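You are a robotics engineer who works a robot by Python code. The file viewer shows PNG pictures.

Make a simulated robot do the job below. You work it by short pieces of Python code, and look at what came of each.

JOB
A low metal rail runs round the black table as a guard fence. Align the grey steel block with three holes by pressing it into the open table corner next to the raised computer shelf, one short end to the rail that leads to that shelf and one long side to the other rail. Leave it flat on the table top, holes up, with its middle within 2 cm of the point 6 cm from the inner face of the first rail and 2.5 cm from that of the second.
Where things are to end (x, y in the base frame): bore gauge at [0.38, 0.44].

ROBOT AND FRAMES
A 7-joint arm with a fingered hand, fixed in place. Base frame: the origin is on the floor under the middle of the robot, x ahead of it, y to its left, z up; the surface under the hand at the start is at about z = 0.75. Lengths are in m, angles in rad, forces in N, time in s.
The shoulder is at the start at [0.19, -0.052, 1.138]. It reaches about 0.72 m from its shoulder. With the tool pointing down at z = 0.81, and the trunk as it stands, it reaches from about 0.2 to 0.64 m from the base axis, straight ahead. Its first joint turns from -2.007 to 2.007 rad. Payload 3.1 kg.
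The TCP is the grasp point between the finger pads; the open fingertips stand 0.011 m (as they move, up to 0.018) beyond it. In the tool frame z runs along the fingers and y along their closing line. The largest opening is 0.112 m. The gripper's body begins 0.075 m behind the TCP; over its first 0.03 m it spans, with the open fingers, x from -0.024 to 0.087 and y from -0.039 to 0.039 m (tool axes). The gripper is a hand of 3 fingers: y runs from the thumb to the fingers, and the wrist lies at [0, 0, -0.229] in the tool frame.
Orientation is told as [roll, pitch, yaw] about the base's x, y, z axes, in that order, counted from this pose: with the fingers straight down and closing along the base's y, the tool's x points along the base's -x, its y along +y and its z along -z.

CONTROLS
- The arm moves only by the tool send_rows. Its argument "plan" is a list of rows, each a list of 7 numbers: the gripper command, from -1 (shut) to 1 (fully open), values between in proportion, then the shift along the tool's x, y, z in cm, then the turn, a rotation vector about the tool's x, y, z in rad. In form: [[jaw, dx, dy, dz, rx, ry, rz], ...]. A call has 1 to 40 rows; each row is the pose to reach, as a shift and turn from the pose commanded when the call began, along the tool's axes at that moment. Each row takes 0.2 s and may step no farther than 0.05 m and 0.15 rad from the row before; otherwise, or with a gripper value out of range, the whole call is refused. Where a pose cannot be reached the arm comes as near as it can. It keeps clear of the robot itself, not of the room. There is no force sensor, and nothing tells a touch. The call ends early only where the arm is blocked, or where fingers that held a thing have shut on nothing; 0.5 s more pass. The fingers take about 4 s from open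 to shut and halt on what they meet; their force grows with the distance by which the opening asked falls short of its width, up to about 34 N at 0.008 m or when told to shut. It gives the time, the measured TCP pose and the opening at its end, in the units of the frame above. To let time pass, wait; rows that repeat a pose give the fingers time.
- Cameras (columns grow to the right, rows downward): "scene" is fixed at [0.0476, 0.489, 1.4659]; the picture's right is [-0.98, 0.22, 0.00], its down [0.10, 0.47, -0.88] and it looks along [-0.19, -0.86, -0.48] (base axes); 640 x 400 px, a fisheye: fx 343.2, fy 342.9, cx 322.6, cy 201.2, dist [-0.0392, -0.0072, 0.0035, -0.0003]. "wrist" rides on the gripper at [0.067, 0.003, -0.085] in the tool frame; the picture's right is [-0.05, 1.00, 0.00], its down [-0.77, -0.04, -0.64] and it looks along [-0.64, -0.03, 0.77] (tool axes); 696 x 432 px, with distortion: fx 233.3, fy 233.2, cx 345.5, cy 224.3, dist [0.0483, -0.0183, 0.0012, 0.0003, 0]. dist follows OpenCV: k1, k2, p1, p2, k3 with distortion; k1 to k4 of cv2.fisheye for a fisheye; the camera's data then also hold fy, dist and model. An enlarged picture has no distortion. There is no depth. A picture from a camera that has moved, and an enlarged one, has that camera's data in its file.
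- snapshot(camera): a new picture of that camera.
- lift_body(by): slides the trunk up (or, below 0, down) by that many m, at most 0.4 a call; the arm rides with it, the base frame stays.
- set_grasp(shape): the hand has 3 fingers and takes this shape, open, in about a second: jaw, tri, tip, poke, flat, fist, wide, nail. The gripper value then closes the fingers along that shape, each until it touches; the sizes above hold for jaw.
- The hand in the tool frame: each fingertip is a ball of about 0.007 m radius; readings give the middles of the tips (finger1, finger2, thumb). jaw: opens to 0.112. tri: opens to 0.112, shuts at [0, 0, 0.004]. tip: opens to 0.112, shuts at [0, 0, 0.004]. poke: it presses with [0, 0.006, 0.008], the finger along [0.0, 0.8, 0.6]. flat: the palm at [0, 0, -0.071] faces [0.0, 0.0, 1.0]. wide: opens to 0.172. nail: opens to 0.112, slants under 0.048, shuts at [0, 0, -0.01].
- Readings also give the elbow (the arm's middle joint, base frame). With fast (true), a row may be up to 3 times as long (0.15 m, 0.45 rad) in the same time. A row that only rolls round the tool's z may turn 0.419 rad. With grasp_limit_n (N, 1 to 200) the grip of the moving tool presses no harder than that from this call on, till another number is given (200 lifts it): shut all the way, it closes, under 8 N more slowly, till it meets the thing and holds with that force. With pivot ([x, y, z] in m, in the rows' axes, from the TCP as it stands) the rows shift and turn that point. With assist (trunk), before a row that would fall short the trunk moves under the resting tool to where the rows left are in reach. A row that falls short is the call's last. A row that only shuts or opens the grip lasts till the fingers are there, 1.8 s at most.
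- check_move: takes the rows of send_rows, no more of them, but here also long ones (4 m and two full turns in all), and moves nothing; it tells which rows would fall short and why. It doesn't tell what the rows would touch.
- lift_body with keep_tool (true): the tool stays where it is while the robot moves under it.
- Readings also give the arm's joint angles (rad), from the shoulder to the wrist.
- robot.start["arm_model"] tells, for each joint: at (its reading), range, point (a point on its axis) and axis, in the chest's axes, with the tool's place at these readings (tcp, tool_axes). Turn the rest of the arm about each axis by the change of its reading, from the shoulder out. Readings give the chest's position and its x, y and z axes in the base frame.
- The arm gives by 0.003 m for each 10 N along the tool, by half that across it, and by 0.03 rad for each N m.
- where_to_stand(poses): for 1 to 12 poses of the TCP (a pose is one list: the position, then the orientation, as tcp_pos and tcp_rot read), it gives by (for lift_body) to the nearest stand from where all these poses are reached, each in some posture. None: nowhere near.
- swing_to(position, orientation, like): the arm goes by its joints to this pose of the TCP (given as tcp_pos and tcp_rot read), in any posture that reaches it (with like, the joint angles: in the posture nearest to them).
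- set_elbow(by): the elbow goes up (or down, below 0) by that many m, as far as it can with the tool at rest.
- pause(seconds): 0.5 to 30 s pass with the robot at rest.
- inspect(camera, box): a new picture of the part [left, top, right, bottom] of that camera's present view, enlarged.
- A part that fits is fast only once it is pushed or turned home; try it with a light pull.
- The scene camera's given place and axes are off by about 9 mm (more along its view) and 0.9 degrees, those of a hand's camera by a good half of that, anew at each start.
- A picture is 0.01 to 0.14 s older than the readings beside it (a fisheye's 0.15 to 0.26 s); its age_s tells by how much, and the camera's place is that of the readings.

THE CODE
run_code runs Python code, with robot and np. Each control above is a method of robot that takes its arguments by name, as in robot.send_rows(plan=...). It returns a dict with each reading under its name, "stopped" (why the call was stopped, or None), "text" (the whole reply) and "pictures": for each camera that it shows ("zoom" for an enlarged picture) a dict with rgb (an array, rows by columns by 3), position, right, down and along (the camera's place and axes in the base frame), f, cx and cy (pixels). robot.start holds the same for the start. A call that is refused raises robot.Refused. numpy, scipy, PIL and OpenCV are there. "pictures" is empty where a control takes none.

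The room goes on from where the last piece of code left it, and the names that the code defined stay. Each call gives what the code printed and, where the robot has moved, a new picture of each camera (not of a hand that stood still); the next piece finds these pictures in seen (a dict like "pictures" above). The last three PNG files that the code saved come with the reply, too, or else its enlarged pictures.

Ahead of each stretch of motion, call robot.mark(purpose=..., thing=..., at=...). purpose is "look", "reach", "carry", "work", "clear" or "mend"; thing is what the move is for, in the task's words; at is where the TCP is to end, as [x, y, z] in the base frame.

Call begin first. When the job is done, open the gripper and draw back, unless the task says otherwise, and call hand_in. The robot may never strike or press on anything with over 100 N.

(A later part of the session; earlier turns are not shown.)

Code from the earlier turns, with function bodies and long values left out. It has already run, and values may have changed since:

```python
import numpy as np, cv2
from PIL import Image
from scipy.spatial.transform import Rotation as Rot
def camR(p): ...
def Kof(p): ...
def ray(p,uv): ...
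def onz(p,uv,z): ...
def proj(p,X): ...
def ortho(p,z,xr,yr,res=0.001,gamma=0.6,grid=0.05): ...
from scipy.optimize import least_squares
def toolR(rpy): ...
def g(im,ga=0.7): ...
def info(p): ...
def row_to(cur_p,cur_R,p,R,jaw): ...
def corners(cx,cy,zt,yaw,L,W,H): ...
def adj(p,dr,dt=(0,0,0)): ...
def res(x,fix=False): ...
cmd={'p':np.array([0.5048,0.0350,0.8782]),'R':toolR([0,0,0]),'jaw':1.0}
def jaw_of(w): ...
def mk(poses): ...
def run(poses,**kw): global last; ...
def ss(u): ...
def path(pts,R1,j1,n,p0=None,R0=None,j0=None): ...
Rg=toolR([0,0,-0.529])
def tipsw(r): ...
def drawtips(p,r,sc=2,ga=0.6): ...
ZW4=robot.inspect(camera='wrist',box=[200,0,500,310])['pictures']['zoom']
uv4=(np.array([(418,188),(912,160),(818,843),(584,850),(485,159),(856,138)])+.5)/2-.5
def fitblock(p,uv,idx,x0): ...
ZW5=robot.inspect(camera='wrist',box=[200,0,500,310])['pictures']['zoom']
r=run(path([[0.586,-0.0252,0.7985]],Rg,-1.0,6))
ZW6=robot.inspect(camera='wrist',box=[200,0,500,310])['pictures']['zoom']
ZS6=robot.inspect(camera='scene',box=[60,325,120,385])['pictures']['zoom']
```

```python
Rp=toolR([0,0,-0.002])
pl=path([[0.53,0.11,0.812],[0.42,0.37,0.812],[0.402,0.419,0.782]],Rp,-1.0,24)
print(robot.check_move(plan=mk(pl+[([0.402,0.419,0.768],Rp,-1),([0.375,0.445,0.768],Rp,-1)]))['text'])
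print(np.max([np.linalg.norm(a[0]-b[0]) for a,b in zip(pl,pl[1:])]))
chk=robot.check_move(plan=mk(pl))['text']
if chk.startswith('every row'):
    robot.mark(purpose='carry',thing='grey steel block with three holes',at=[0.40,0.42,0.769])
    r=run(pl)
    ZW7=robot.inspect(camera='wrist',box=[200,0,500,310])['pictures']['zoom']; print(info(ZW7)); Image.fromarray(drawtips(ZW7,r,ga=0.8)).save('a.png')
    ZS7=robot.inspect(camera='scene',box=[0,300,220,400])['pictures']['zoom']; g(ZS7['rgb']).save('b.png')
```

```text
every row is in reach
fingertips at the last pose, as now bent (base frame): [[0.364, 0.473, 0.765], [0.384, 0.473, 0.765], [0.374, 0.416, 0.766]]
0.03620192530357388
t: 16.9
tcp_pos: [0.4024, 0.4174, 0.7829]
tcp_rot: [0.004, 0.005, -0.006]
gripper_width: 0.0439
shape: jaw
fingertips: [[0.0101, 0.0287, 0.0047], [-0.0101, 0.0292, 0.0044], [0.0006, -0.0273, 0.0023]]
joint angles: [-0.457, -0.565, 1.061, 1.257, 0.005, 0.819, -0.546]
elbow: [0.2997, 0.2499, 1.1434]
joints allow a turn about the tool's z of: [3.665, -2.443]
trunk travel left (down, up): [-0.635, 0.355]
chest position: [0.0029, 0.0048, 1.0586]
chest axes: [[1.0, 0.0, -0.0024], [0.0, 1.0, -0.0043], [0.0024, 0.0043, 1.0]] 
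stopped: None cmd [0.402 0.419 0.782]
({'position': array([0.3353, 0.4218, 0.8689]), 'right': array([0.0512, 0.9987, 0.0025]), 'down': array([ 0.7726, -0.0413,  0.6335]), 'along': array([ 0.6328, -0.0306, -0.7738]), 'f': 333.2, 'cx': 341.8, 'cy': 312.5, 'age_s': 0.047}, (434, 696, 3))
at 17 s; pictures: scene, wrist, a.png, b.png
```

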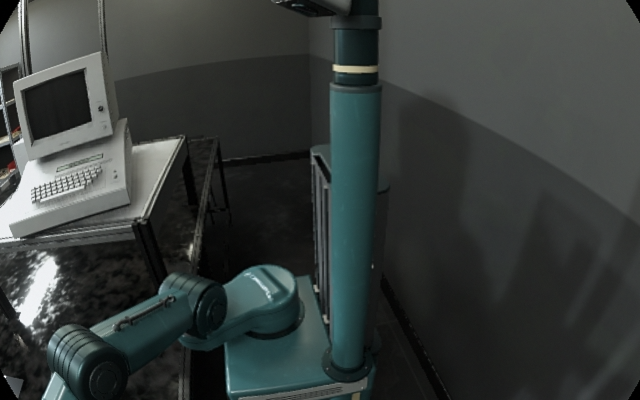

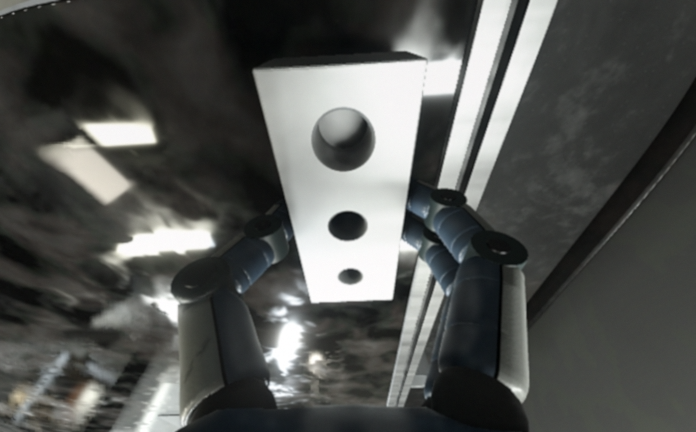

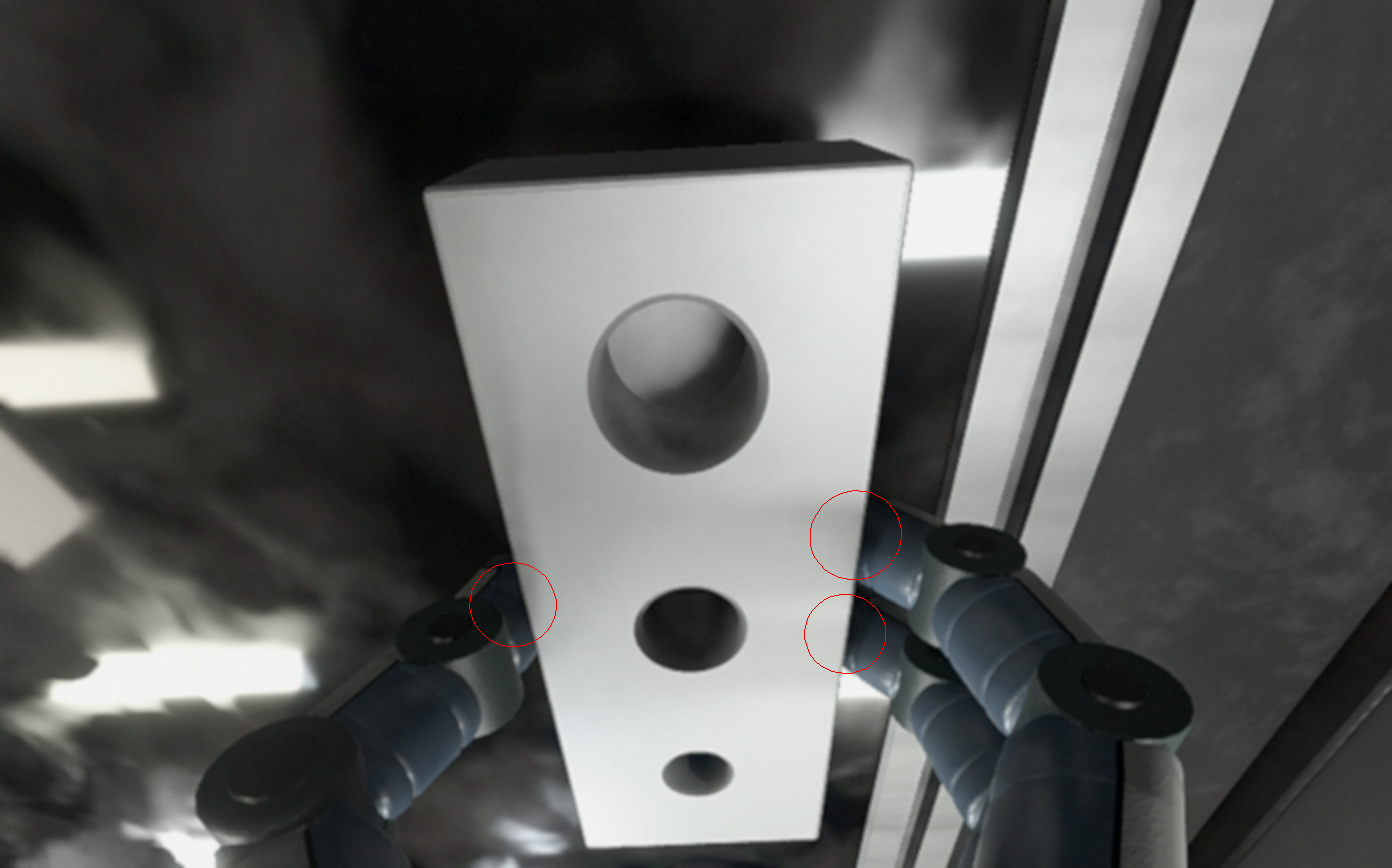

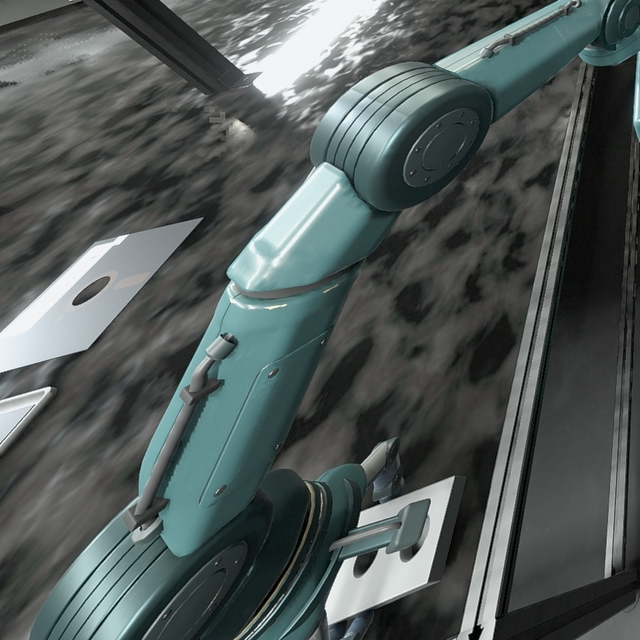

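```python
r7=r
def h(uv): return (np.array(uv,float)+.5)/2-.5
b7=fitblock(ZW7,h([(423,188),(915,161),(819,838),(586,848),(486,159),(854,139)]),[0,1,2,3,4,5],[0.40,0.42,0.79,0,0,0])
zt=0.7505
for nm,uv in (('inner top',[(1064,0),(947,518),(868,866)]),('outer top',[(1274,0),(1068,580)])):
    P=onz(ZW7,h(uv),zt); print(nm,P.round(4),np.arctan2(*(P[-1]-P[0])[[1,0]]))
print('inner bottom',onz(ZW7,h([(1050,0),(937,512)]),0.7475).round(4))
W7=robot.snapshot(camera='wrist')['pictures']['wrist']
Image.fromarray(ortho(W7,zt,(0.28,0.52),(0.18,0.52),res=0.0003,gamma=0.7,grid=0.02)).save('a.png')
ZN=robot.inspect(camera='wrist',box=[0,0,160,100])['pictures']['zoom']; print(info(ZN)); g(ZN['rgb']).save('b.png')
Image.fromarray(ortho(ZS7,0.75,(0.24,0.48),(0.28,0.52),res=0.0003,gamma=0.7,grid=0.02)).save('c.png')
```

```text
[ 0.4026  0.4196  0.7874 -0.0106  0.0008 -0.0056] res 1.19
inner top [[0.3298 0.4718 0.7505]
 [0.4068 0.4719 0.7505]
 [0.5366 0.4718 0.7505]] 7.723723032902183e-05
outer top [[0.3312 0.4991 0.7505]
 [0.4238 0.5013 0.7505]] 0.023370284475868423
inner bottom [[0.3296 0.4712 0.7475]
 [0.4071 0.4708 0.7475]]
({'position': array([0.3353, 0.4218, 0.8689]), 'right': array([0.0512, 0.9987, 0.0025]), 'down': array([ 0.7726, -0.0413,  0.6335]), 'along': array([ 0.6328, -0.0306, -0.7738]), 'f': 844.9, 'cx': 1343.8, 'cy': 873.0, 'age_s': 0.047}, (434, 696, 3))
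at 17 s; pictures: a.png, b.png, c.png
```

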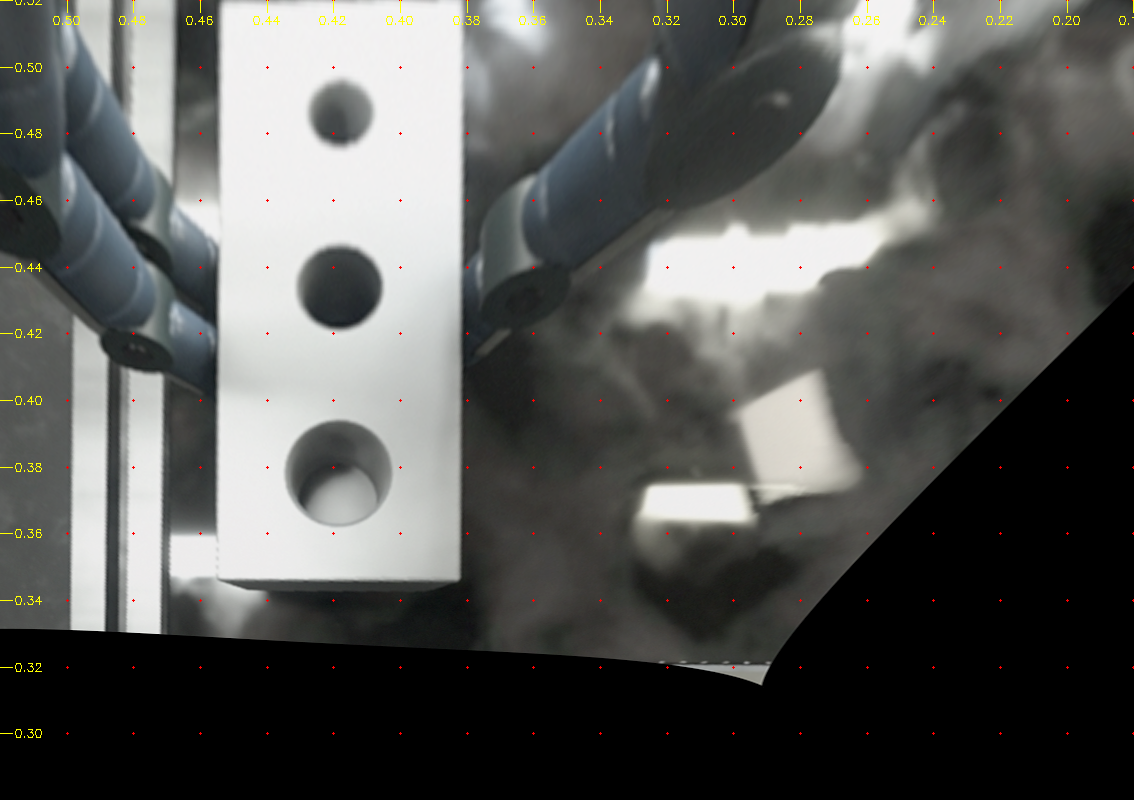

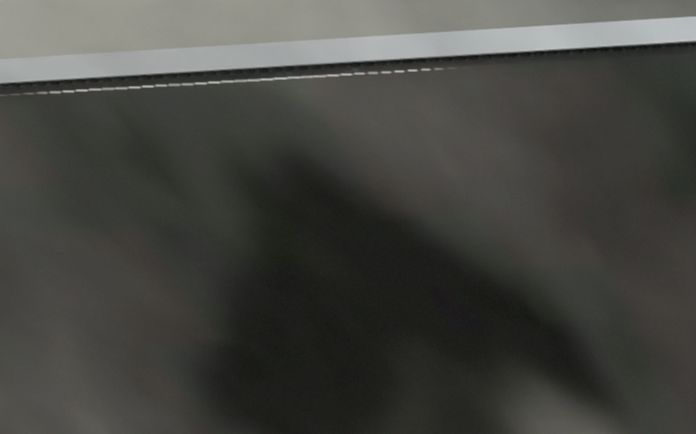

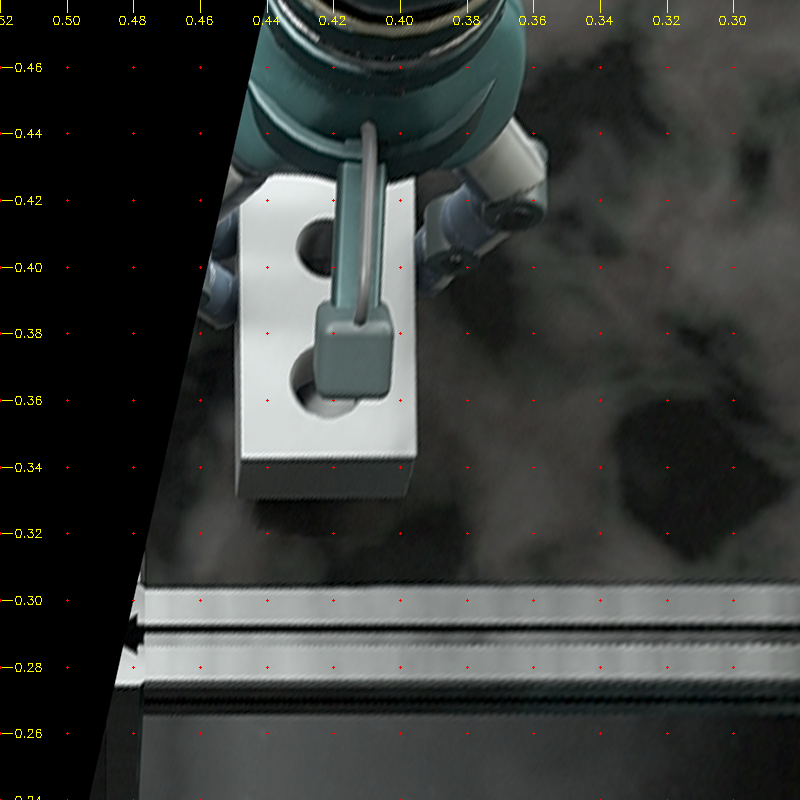

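```python
from scipy.ndimage import map_coordinates, gaussian_filter1d
def edge_y(p,z,xs,y0,y1,sign):
    G=p['rgb'].astype(float).mean(2); ys=np.arange(y0,y1,0.00005); out=[]
    for x in xs:
        uv=proj(p,np.c_[np.full(len(ys),x),ys,np.full(len(ys),z)]); v=map_coordinates(G,[uv[:,1],uv[:,0]],order=1)
        out.append(ys[np.argmax(sign*gaussian_filter1d(v,4,order=1))])
    k=np.polyfit(xs,out,1); return round(k[0],4),round(np.polyval(k,0.38),4),round(np.std(out-np.polyval(k,xs)),5)
print('rail inner',edge_y(ZW7,zt,np.linspace(0.365,0.40,15),0.468,0.476,1))
print('rail outer',edge_y(ZW7,zt,np.linspace(0.335,0.415,25),0.495,0.505,-1))
print('block left',edge_y(ZW7,0.7874,np.linspace(0.36,0.455,25),0.44,0.45,-1))
print('block right',edge_y(ZW7,0.7874,np.linspace(0.35,0.455,25),0.39,0.40,1))
print('near rail',onz(ZN,[(0,83),(695,41)],zt))
robot.mark(purpose='carry',thing='grey steel block with three holes',at=[0.393,0.432,0.769])
Rp=toolR([0,0,0.0])
r=run(path([[0.394,0.430,0.778],[0.393,0.432,0.769]],Rp,-1.0,6))
ZW8=robot.inspect(camera='wrist',box=[200,0,500,310])['pictures']['zoom']; print(info(ZW8)); g(ZW8['rgb'],0.7).resize((1392,868),Image.BICUBIC).save('a.png')
ZS8=robot.inspect(camera='scene',box=[0,300,220,400])['pictures']['zoom']
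Image.fromarray(ortho(ZS8,0.75,(0.24,0.48),(0.28,0.52),res=0.0003,gamma=0.7,grid=0.02)).save('c.png')
```

```text
rail inner (np.float64(-0.0091), np.float64(0.4717), np.float64(2e-05))
rail outer (np.float64(-0.0088), np.float64(0.4986), np.float64(2e-05))
block left (np.float64(-0.0054), np.float64(0.4446), np.float64(0.00073))
block right (np.float64(-0.0031), np.float64(0.3945), np.float64(4e-05))
near rail [[0.32052017 0.28522774 0.7505    ]
 [0.3211449  0.35777278 0.7505    ]]
t: 18.5
tcp_pos: [0.3921, 0.4306, 0.7703]
tcp_rot: [0.002, 0.002, 0.005]
gripper_width: 0.0439
shape: jaw
fingertips: [[0.0101, 0.0287, 0.0047], [-0.0101, 0.0292, 0.0044], [0.0006, -0.0273, 0.0023]]
joint angles: [-0.496, -0.552, 1.114, 1.206, 0.005, 0.817, -0.531]
elbow: [0.2952, 0.2609, 1.1301]
joints allow a turn about the tool's z of: [3.665, -2.443]
trunk travel left (down, up): [-0.635, 0.355]
chest position: [0.0027, 0.0047, 1.0586]
chest axes: [[1.0, 0.0, -0.0022], [0.0, 1.0, -0.0042], [0.0022, 0.0042, 1.0]] 
stopped: None cmd [0.393 0.432 0.769]
({'position': array([0.3242, 0.4333, 0.8562]), 'right': array([0.0441, 0.999 , 0.0016]), 'down': array([ 0.7736, -0.0351,  0.6327]), 'along': array([ 0.6321, -0.0266, -0.7745]), 'f': 333.2, 'cx': 341.8, 'cy': 312.5, 'age_s': 0.02}, (434, 696, 3))
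at 18 s; pictures: scene, wrist, a.png, c.png
```

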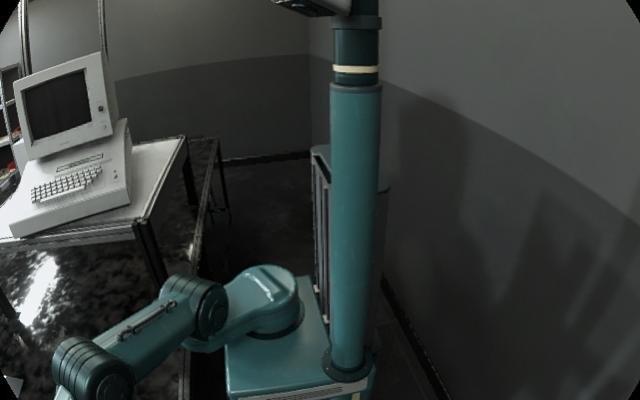

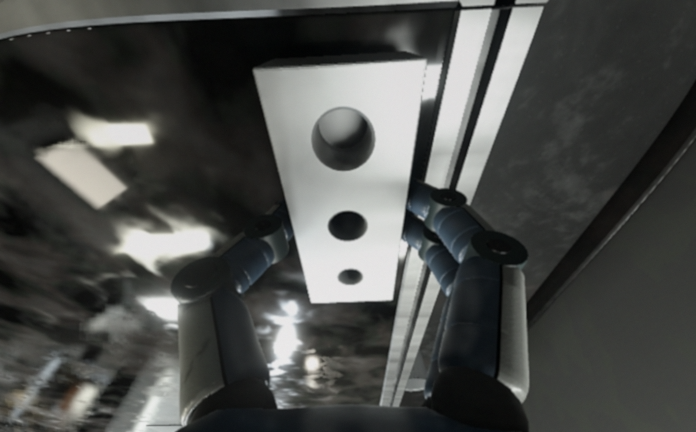

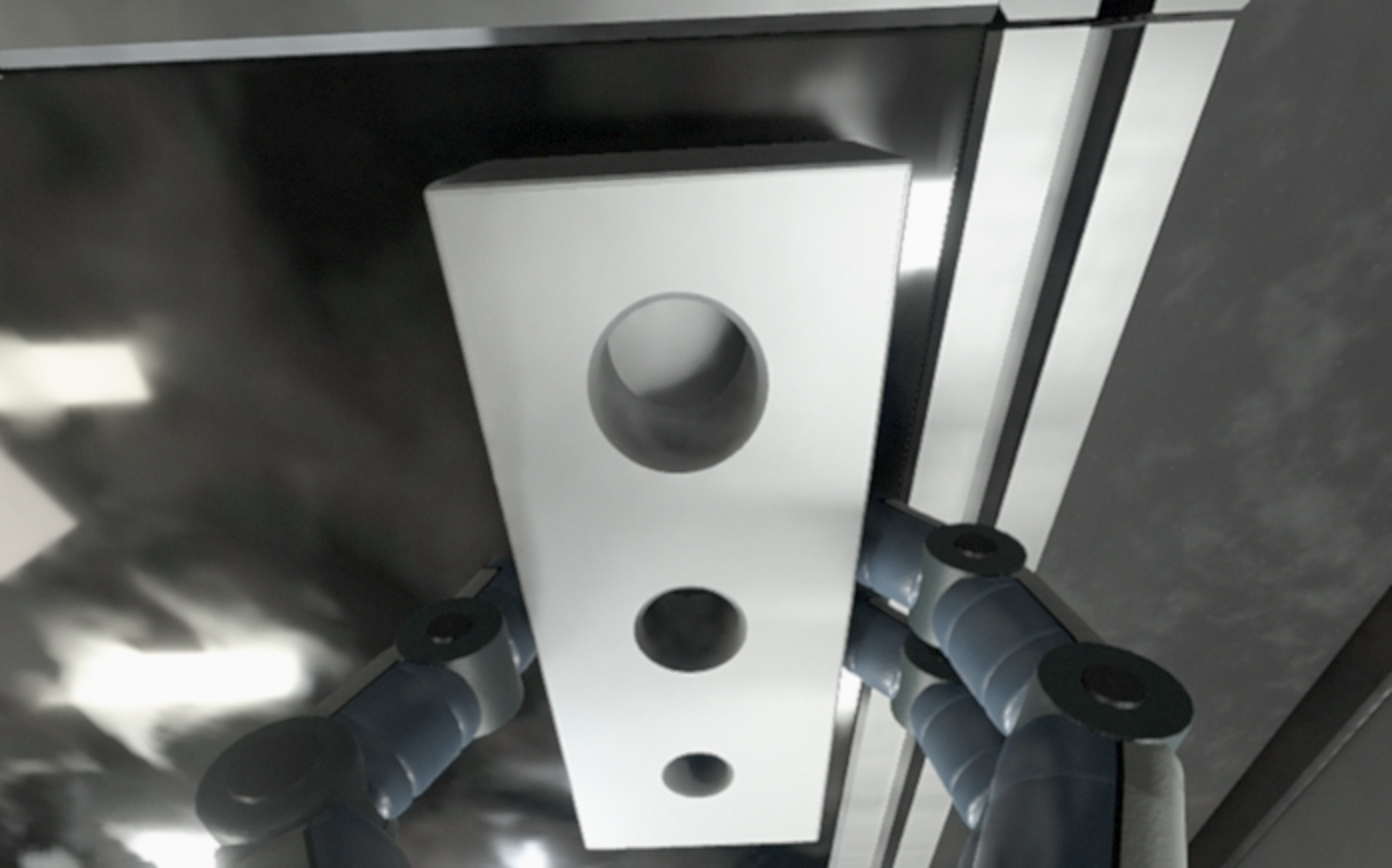

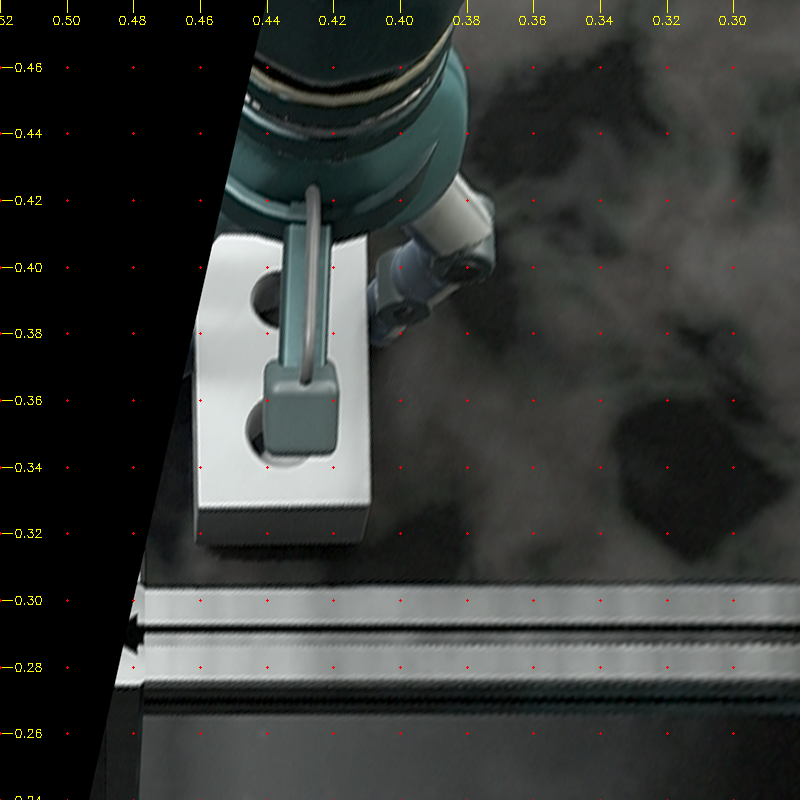

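```python
r8=r
def edge_x(p,z,ys,x0,x1,sign):
    G=p['rgb'].astype(float).mean(2); xs=np.arange(x0,x1,0.00005); out=[]
    for y in ys:
        uv=proj(p,np.c_[xs,np.full(len(xs),y),np.full(len(xs),z)]); v=map_coordinates(G,[uv[:,1],uv[:,0]],order=1,mode='nearest')
        out.append(xs[np.argmax(sign*gaussian_filter1d(v,4,order=1))])
    k=np.polyfit(ys,out,1); return round(-k[0],4),round(np.polyval(k,0.445),4),round(np.std(out-np.polyval(k,ys)),5)
b8=fitblock(ZW8,h([(424,188),(912,161),(819,840),(585,851),(488,160),(851,139)]),[0,1,2,3,4,5],[0.40,0.42,0.79,0,0,0])
print('rail inner',edge_y(ZW8,zt,np.linspace(0.35,0.385,15),0.468,0.476,1))
print('rail outer',edge_y(ZW8,zt,np.linspace(0.33,0.40,25),0.495,0.505,-1))
print('near rail',edge_x(ZW8,zt-0.003,np.linspace(0.33,0.39,25),0.318,0.326,-1))
print('block right',edge_y(ZW8,b8[2],np.linspace(0.34,0.445,25),b8[1]-0.03,b8[1]-0.02,1))
print('block left',edge_y(ZW8,b8[2],np.linspace(0.35,0.39,25),b8[1]+0.02,b8[1]+0.028,-1))
ZC=robot.inspect(camera='wrist',box=[370,0,500,80])['pictures']['zoom']; print(info(ZC)); g(ZC['rgb'],0.55).resize((1392,868),Image.BICUBIC).save('a.png')
```

```text
[ 0.3914  0.4314  0.7746 -0.0117 -0.0072  0.002 ] res 1.85
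rail inner (np.float64(-0.0058), np.float64(0.471), np.float64(9e-05))
rail outer (np.float64(-0.0097), np.float64(0.4978), np.float64(3e-05))
near rail (np.float64(-0.0186), np.float64(0.3208), np.float64(0.00013))
block right (np.float64(0.0015), np.float64(0.4062), np.float64(5e-05))
block left (np.float64(0.001), np.float64(0.4563), np.float64(5e-05))
({'position': array([0.3242, 0.4333, 0.8562]), 'right': array([0.0441, 0.999 , 0.0016]), 'down': array([ 0.7736, -0.0351,  0.6327]), 'along': array([ 0.6321, -0.0266, -0.7745]), 'f': 1281.2, 'cx': -130.9, 'cy': 1205.3, 'age_s': 0.02}, (434, 696, 3))
at 18 s; pictures: a.png
```

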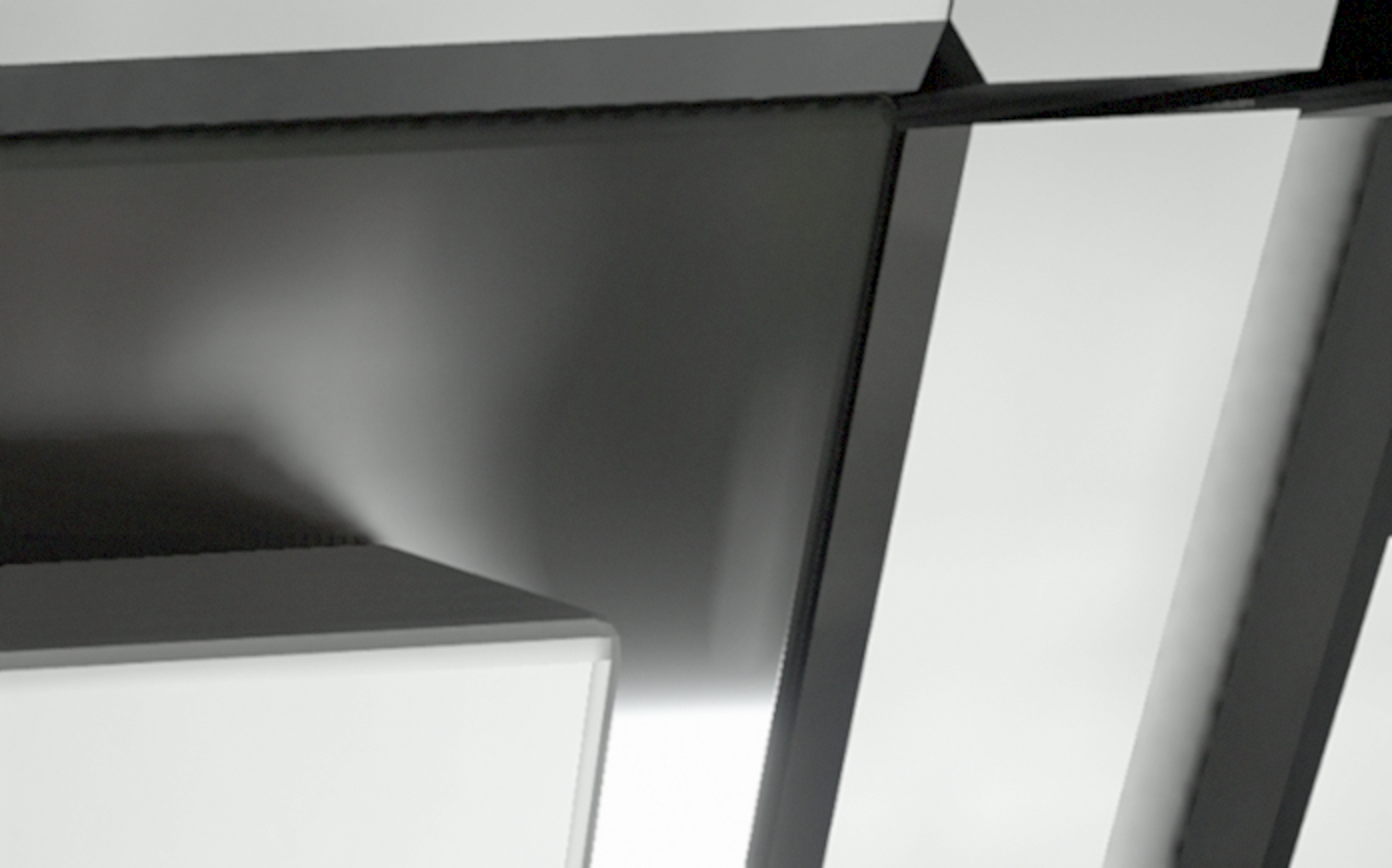

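```python
robot.mark(purpose='work',thing='grey steel block with three holes',at=[0.381,0.445,0.768])
Rp=toolR([0,0,-0.010])
r=run(path([[0.390,0.436,0.7672],[0.381,0.447,0.7677]],Rp,-1.0,9))
def look():
    global ZWx,ZSx,ZCx
    ZWx=robot.inspect(camera='wrist',box=[200,0,500,310])['pictures']['zoom']; print(info(ZWx)); g(ZWx['rgb'],0.7).resize((1392,868),Image.BICUBIC).save('a.png')
    ZCx=robot.inspect(camera='wrist',box=[350,10,480,90])['pictures']['zoom']; g(ZCx['rgb'],0.55).resize((1392,868),Image.BICUBIC).save('b.png')
    ZSx=robot.inspect(camera='scene',box=[0,300,220,400])['pictures']['zoom']
    Image.fromarray(ortho(ZSx,0.75,(0.24,0.48),(0.28,0.52),res=0.0003,gamma=0.7,grid=0.02)).save('c.png')
look()
```

```text
t: 20.5
tcp_pos: [0.3803, 0.445, 0.7698]
tcp_rot: [0.002, 0.006, -0.007]
gripper_width: 0.0439
shape: jaw
fingertips: [[0.0103, 0.0292, 0.0042], [-0.0101, 0.0292, 0.0044], [-0.0003, -0.0291, 0.0031]]
joint angles: [-0.541, -0.534, 1.138, 1.157, 0.007, 0.843, -0.494]
elbow: [0.2893, 0.2724, 1.1253]
joints allow a turn about the tool's z of: [3.665, -2.443]
trunk travel left (down, up): [-0.635, 0.355]
chest position: [0.0021, 0.003, 1.0576]
chest axes: [[1.0, -0.0003, -0.0019], [0.0003, 1.0, -0.0032], [0.0019, 0.0032, 1.0]] 
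stopped: None cmd [0.381  0.447  0.7677]
({'position': array([0.3154, 0.4489, 0.8561]), 'right': array([0.0544, 0.9985, 0.0023]), 'down': array([ 0.7724, -0.0435,  0.6336]), 'along': array([ 0.6328, -0.0327, -0.7737]), 'f': 333.2, 'cx': 341.8, 'cy': 312.5, 'age_s': 0.028}, (434, 696, 3))
at 20 s; pictures: scene, wrist, a.png, b.png, c.png
```

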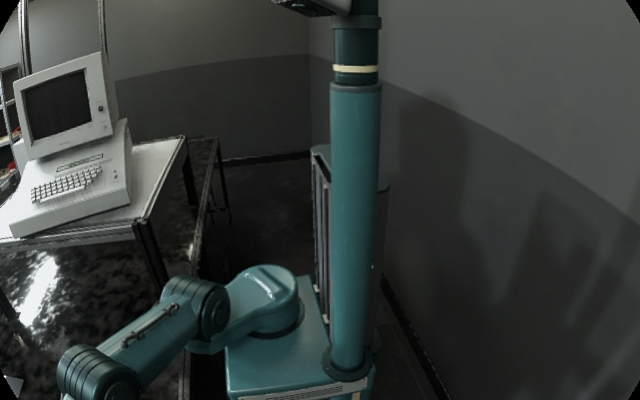

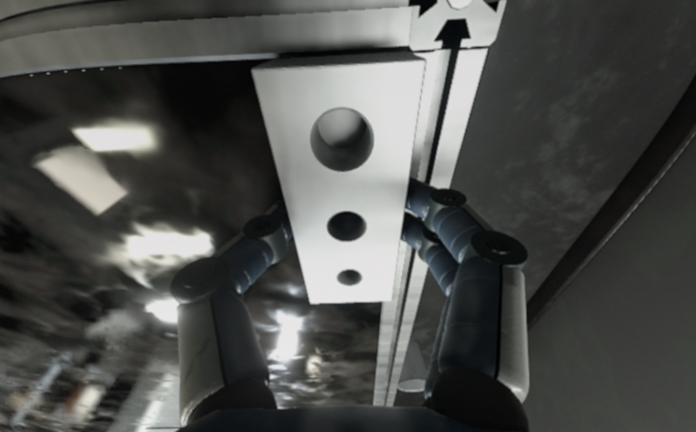

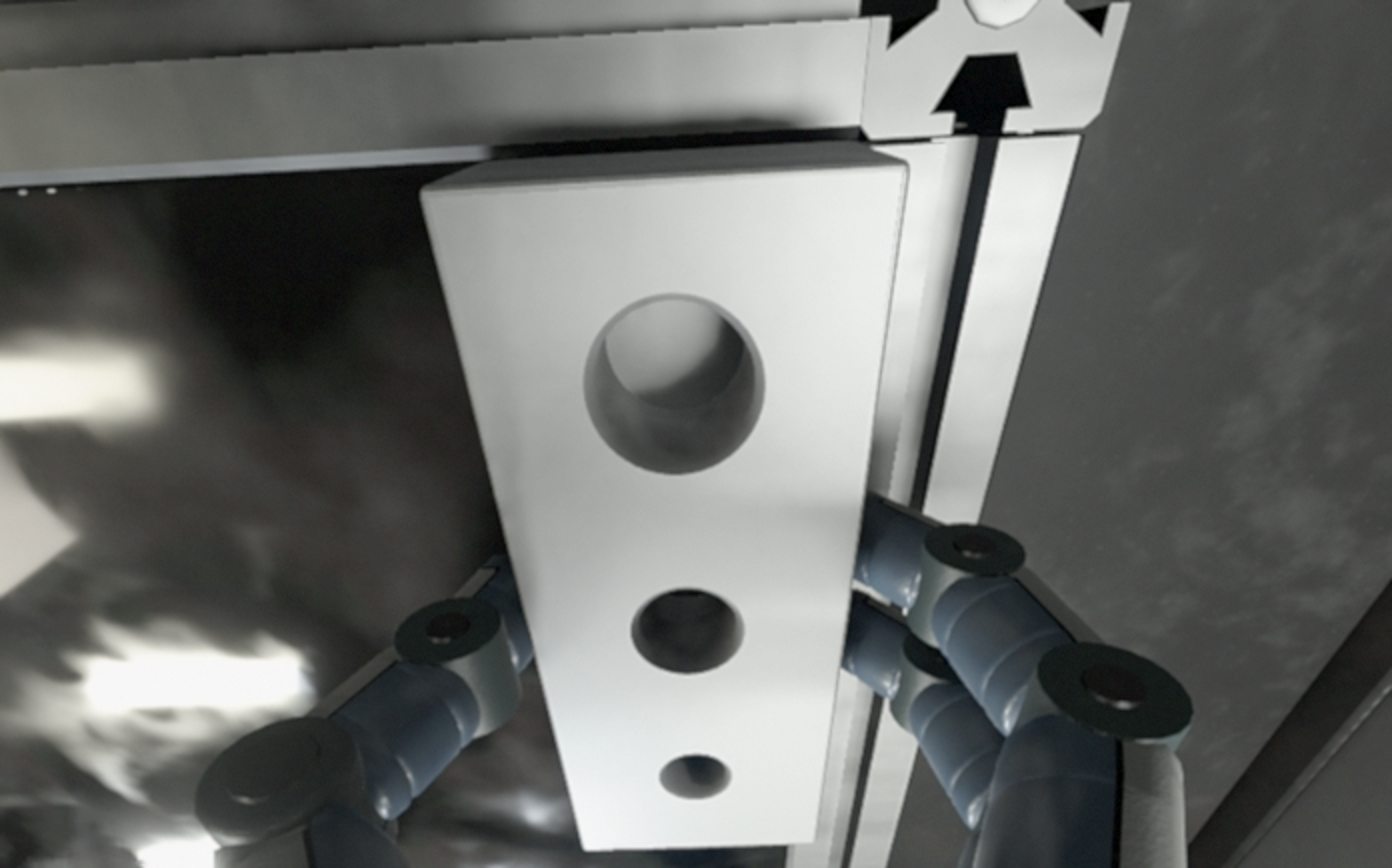

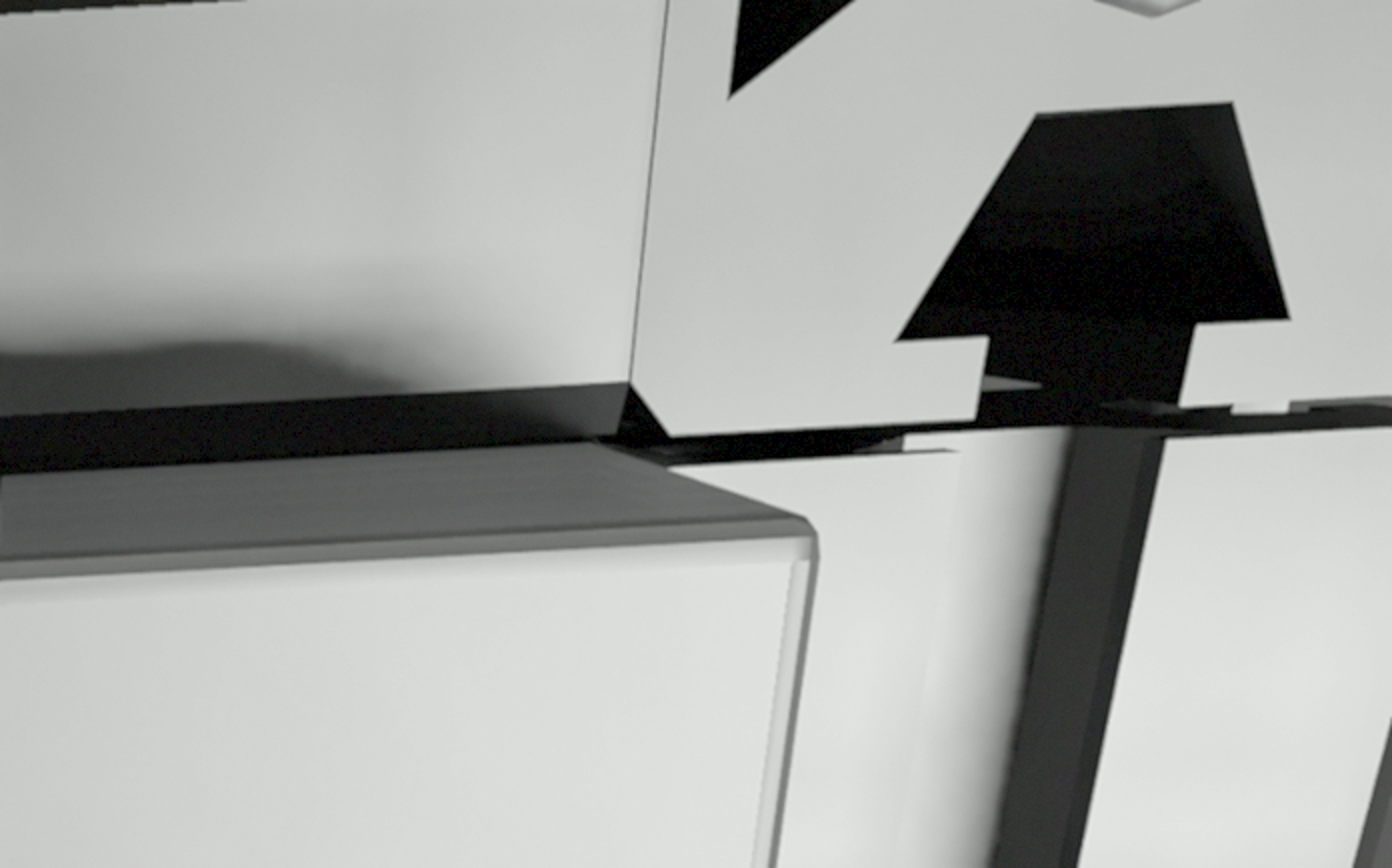

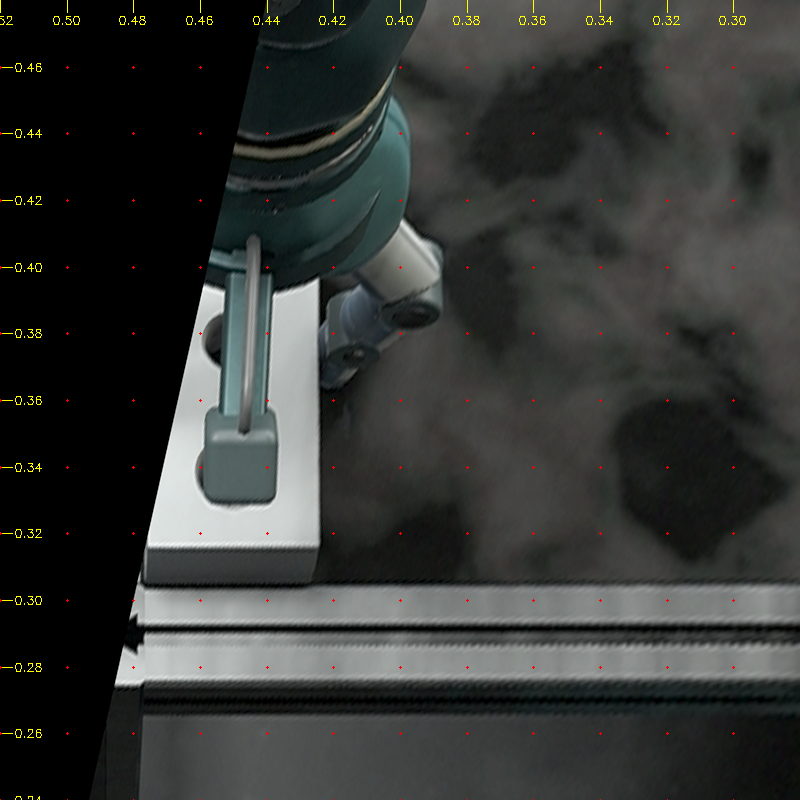

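```python
r9=r; ZW9,ZC9,ZS9=ZWx,ZCx,ZSx
b9=fitblock(ZW9,h([(419,188),(908,161),(815,842),(581,852),(484,159),(848,140)]),[0,1,2,3,4,5],[0.38,0.44,0.775,0,0,0])
def meas(p,b):
    zr=b[2]-0.025
    print('rail outer',edge_y(p,zr,np.linspace(0.33,0.385,25),0.493,0.503,-1))
    print('near rail foot',edge_x(p,zr-0.0015,np.linspace(0.35,0.405,25),0.3195,0.326,-1))
    print('block right',edge_y(p,b[2],np.linspace(0.33,0.435,25),b[1]-0.03,b[1]-0.02,1))
meas(ZW9,b9)
zr=b9[2]-0.025
print('post corner top',onz(ZC9,h([(630,382),(670,436),(668,466)]),zr).round(4),'chamfer foot',onz(ZC9,h([(617,433)]),zr-0.0015).round(4),'block foot',onz(ZC9,h([(596,443)]),b9[2]-0.028).round(4),'block top',onz(ZC9,h([(820,517)]),b9[2]-0.0005).round(4))
ZD=robot.inspect(camera='wrist',box=[215,25,325,95])['pictures']['zoom']; g(ZD['rgb'],0.45).resize((1392,868),Image.BICUBIC).save('a.png')
```

```text
[ 0.3826  0.4458  0.7748 -0.0104 -0.0094 -0.0112] res 1.86
rail outer (np.float64(-0.0218), np.float64(0.4988), np.float64(0.00071))
near rail foot (np.float64(-0.0113), np.float64(0.3225), np.float64(5e-05))
block right (np.float64(-0.0104), np.float64(0.4208), np.float64(4e-05))
post corner top [[0.3211 0.4714 0.7498]
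 [0.3226 0.4729 0.7498]
 [0.3235 0.473  0.7498]] chamfer foot [[0.3226 0.4714 0.7483]] block foot [[0.3229 0.4711 0.7468]] block top [[0.3229 0.4715 0.7743]]
at 20 s; pictures: a.png
```

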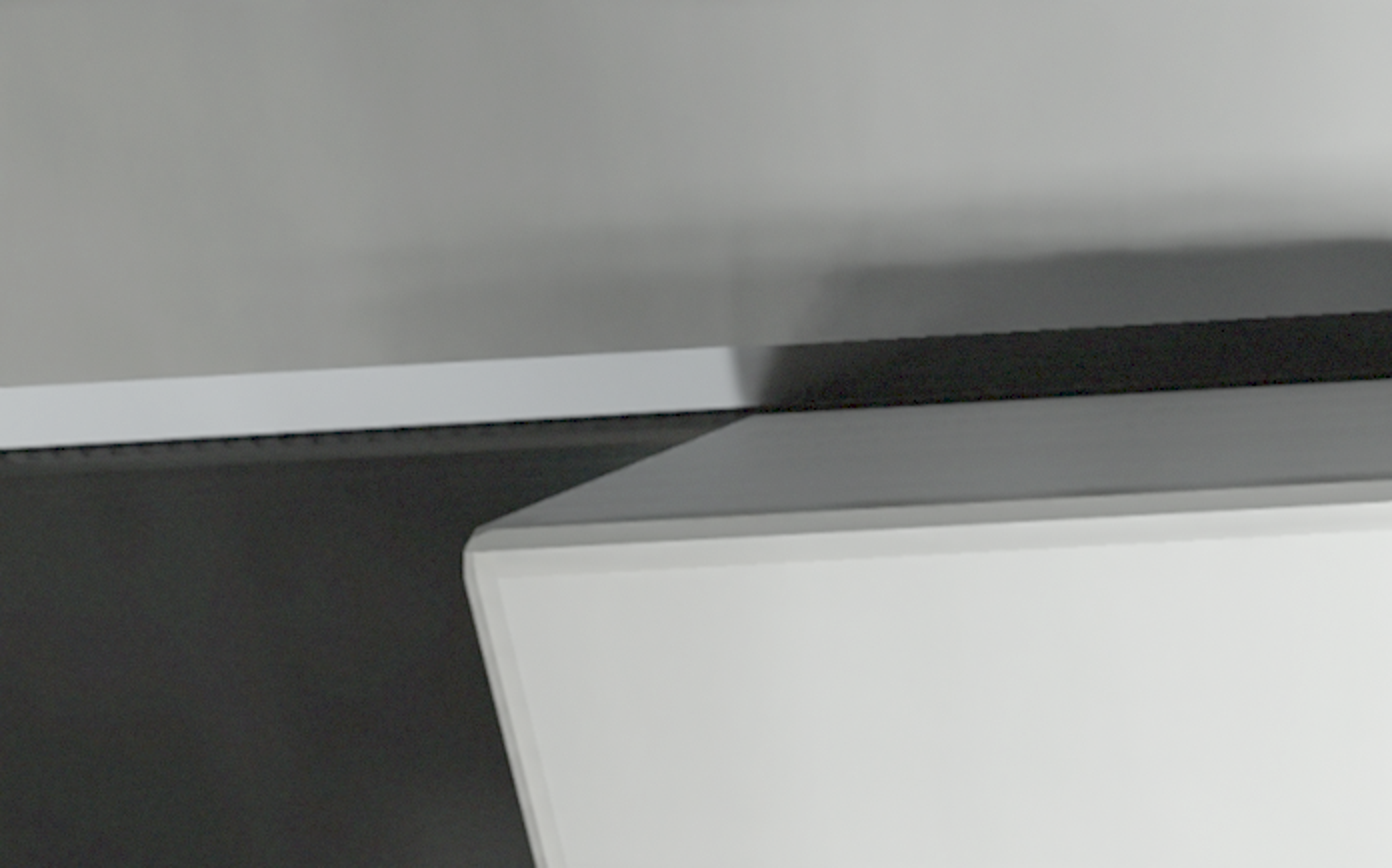

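```python
robot.mark(purpose='work',thing='grey steel block with three holes',at=[0.380,0.447,0.768])
r=run(path([[0.3793,0.4487,0.7675]],Rp,-1.0,3))
look()
```

```text
t: 21.3
tcp_pos: [0.3799, 0.4454, 0.7701]
tcp_rot: [0.0, 0.006, -0.007]
gripper_width: 0.0435
shape: jaw
fingertips: [[0.0103, 0.0292, 0.0042], [-0.0101, 0.0292, 0.0044], [-0.0003, -0.0291, 0.0031]]
joint angles: [-0.545, -0.534, 1.138, 1.157, 0.003, 0.846, -0.489]
elbow: [0.2842, 0.2737, 1.1277]
joints allow a turn about the tool's z of: [3.665, -2.618]
trunk travel left (down, up): [-0.635, 0.355]
chest position: [0.0032, 0.003, 1.0583]
chest axes: [[1.0, -0.0004, -0.0027], [0.0004, 1.0, -0.0029], [0.0027, 0.0029, 1.0]] 
stopped: None cmd [0.3793 0.4487 0.7675]
({'position': array([0.3129, 0.4488, 0.8565]), 'right': array([5.400e-02, 9.985e-01, 4.000e-04]), 'down': array([ 0.7737, -0.0421,  0.6321]), 'along': array([ 0.6311, -0.0338, -0.775 ]), 'f': 333.2, 'cx': 341.8, 'cy': 312.5, 'age_s': 0.031}, (434, 696, 3))
at 21 s; pictures: scene, wrist, a.png, b.png, c.png
```

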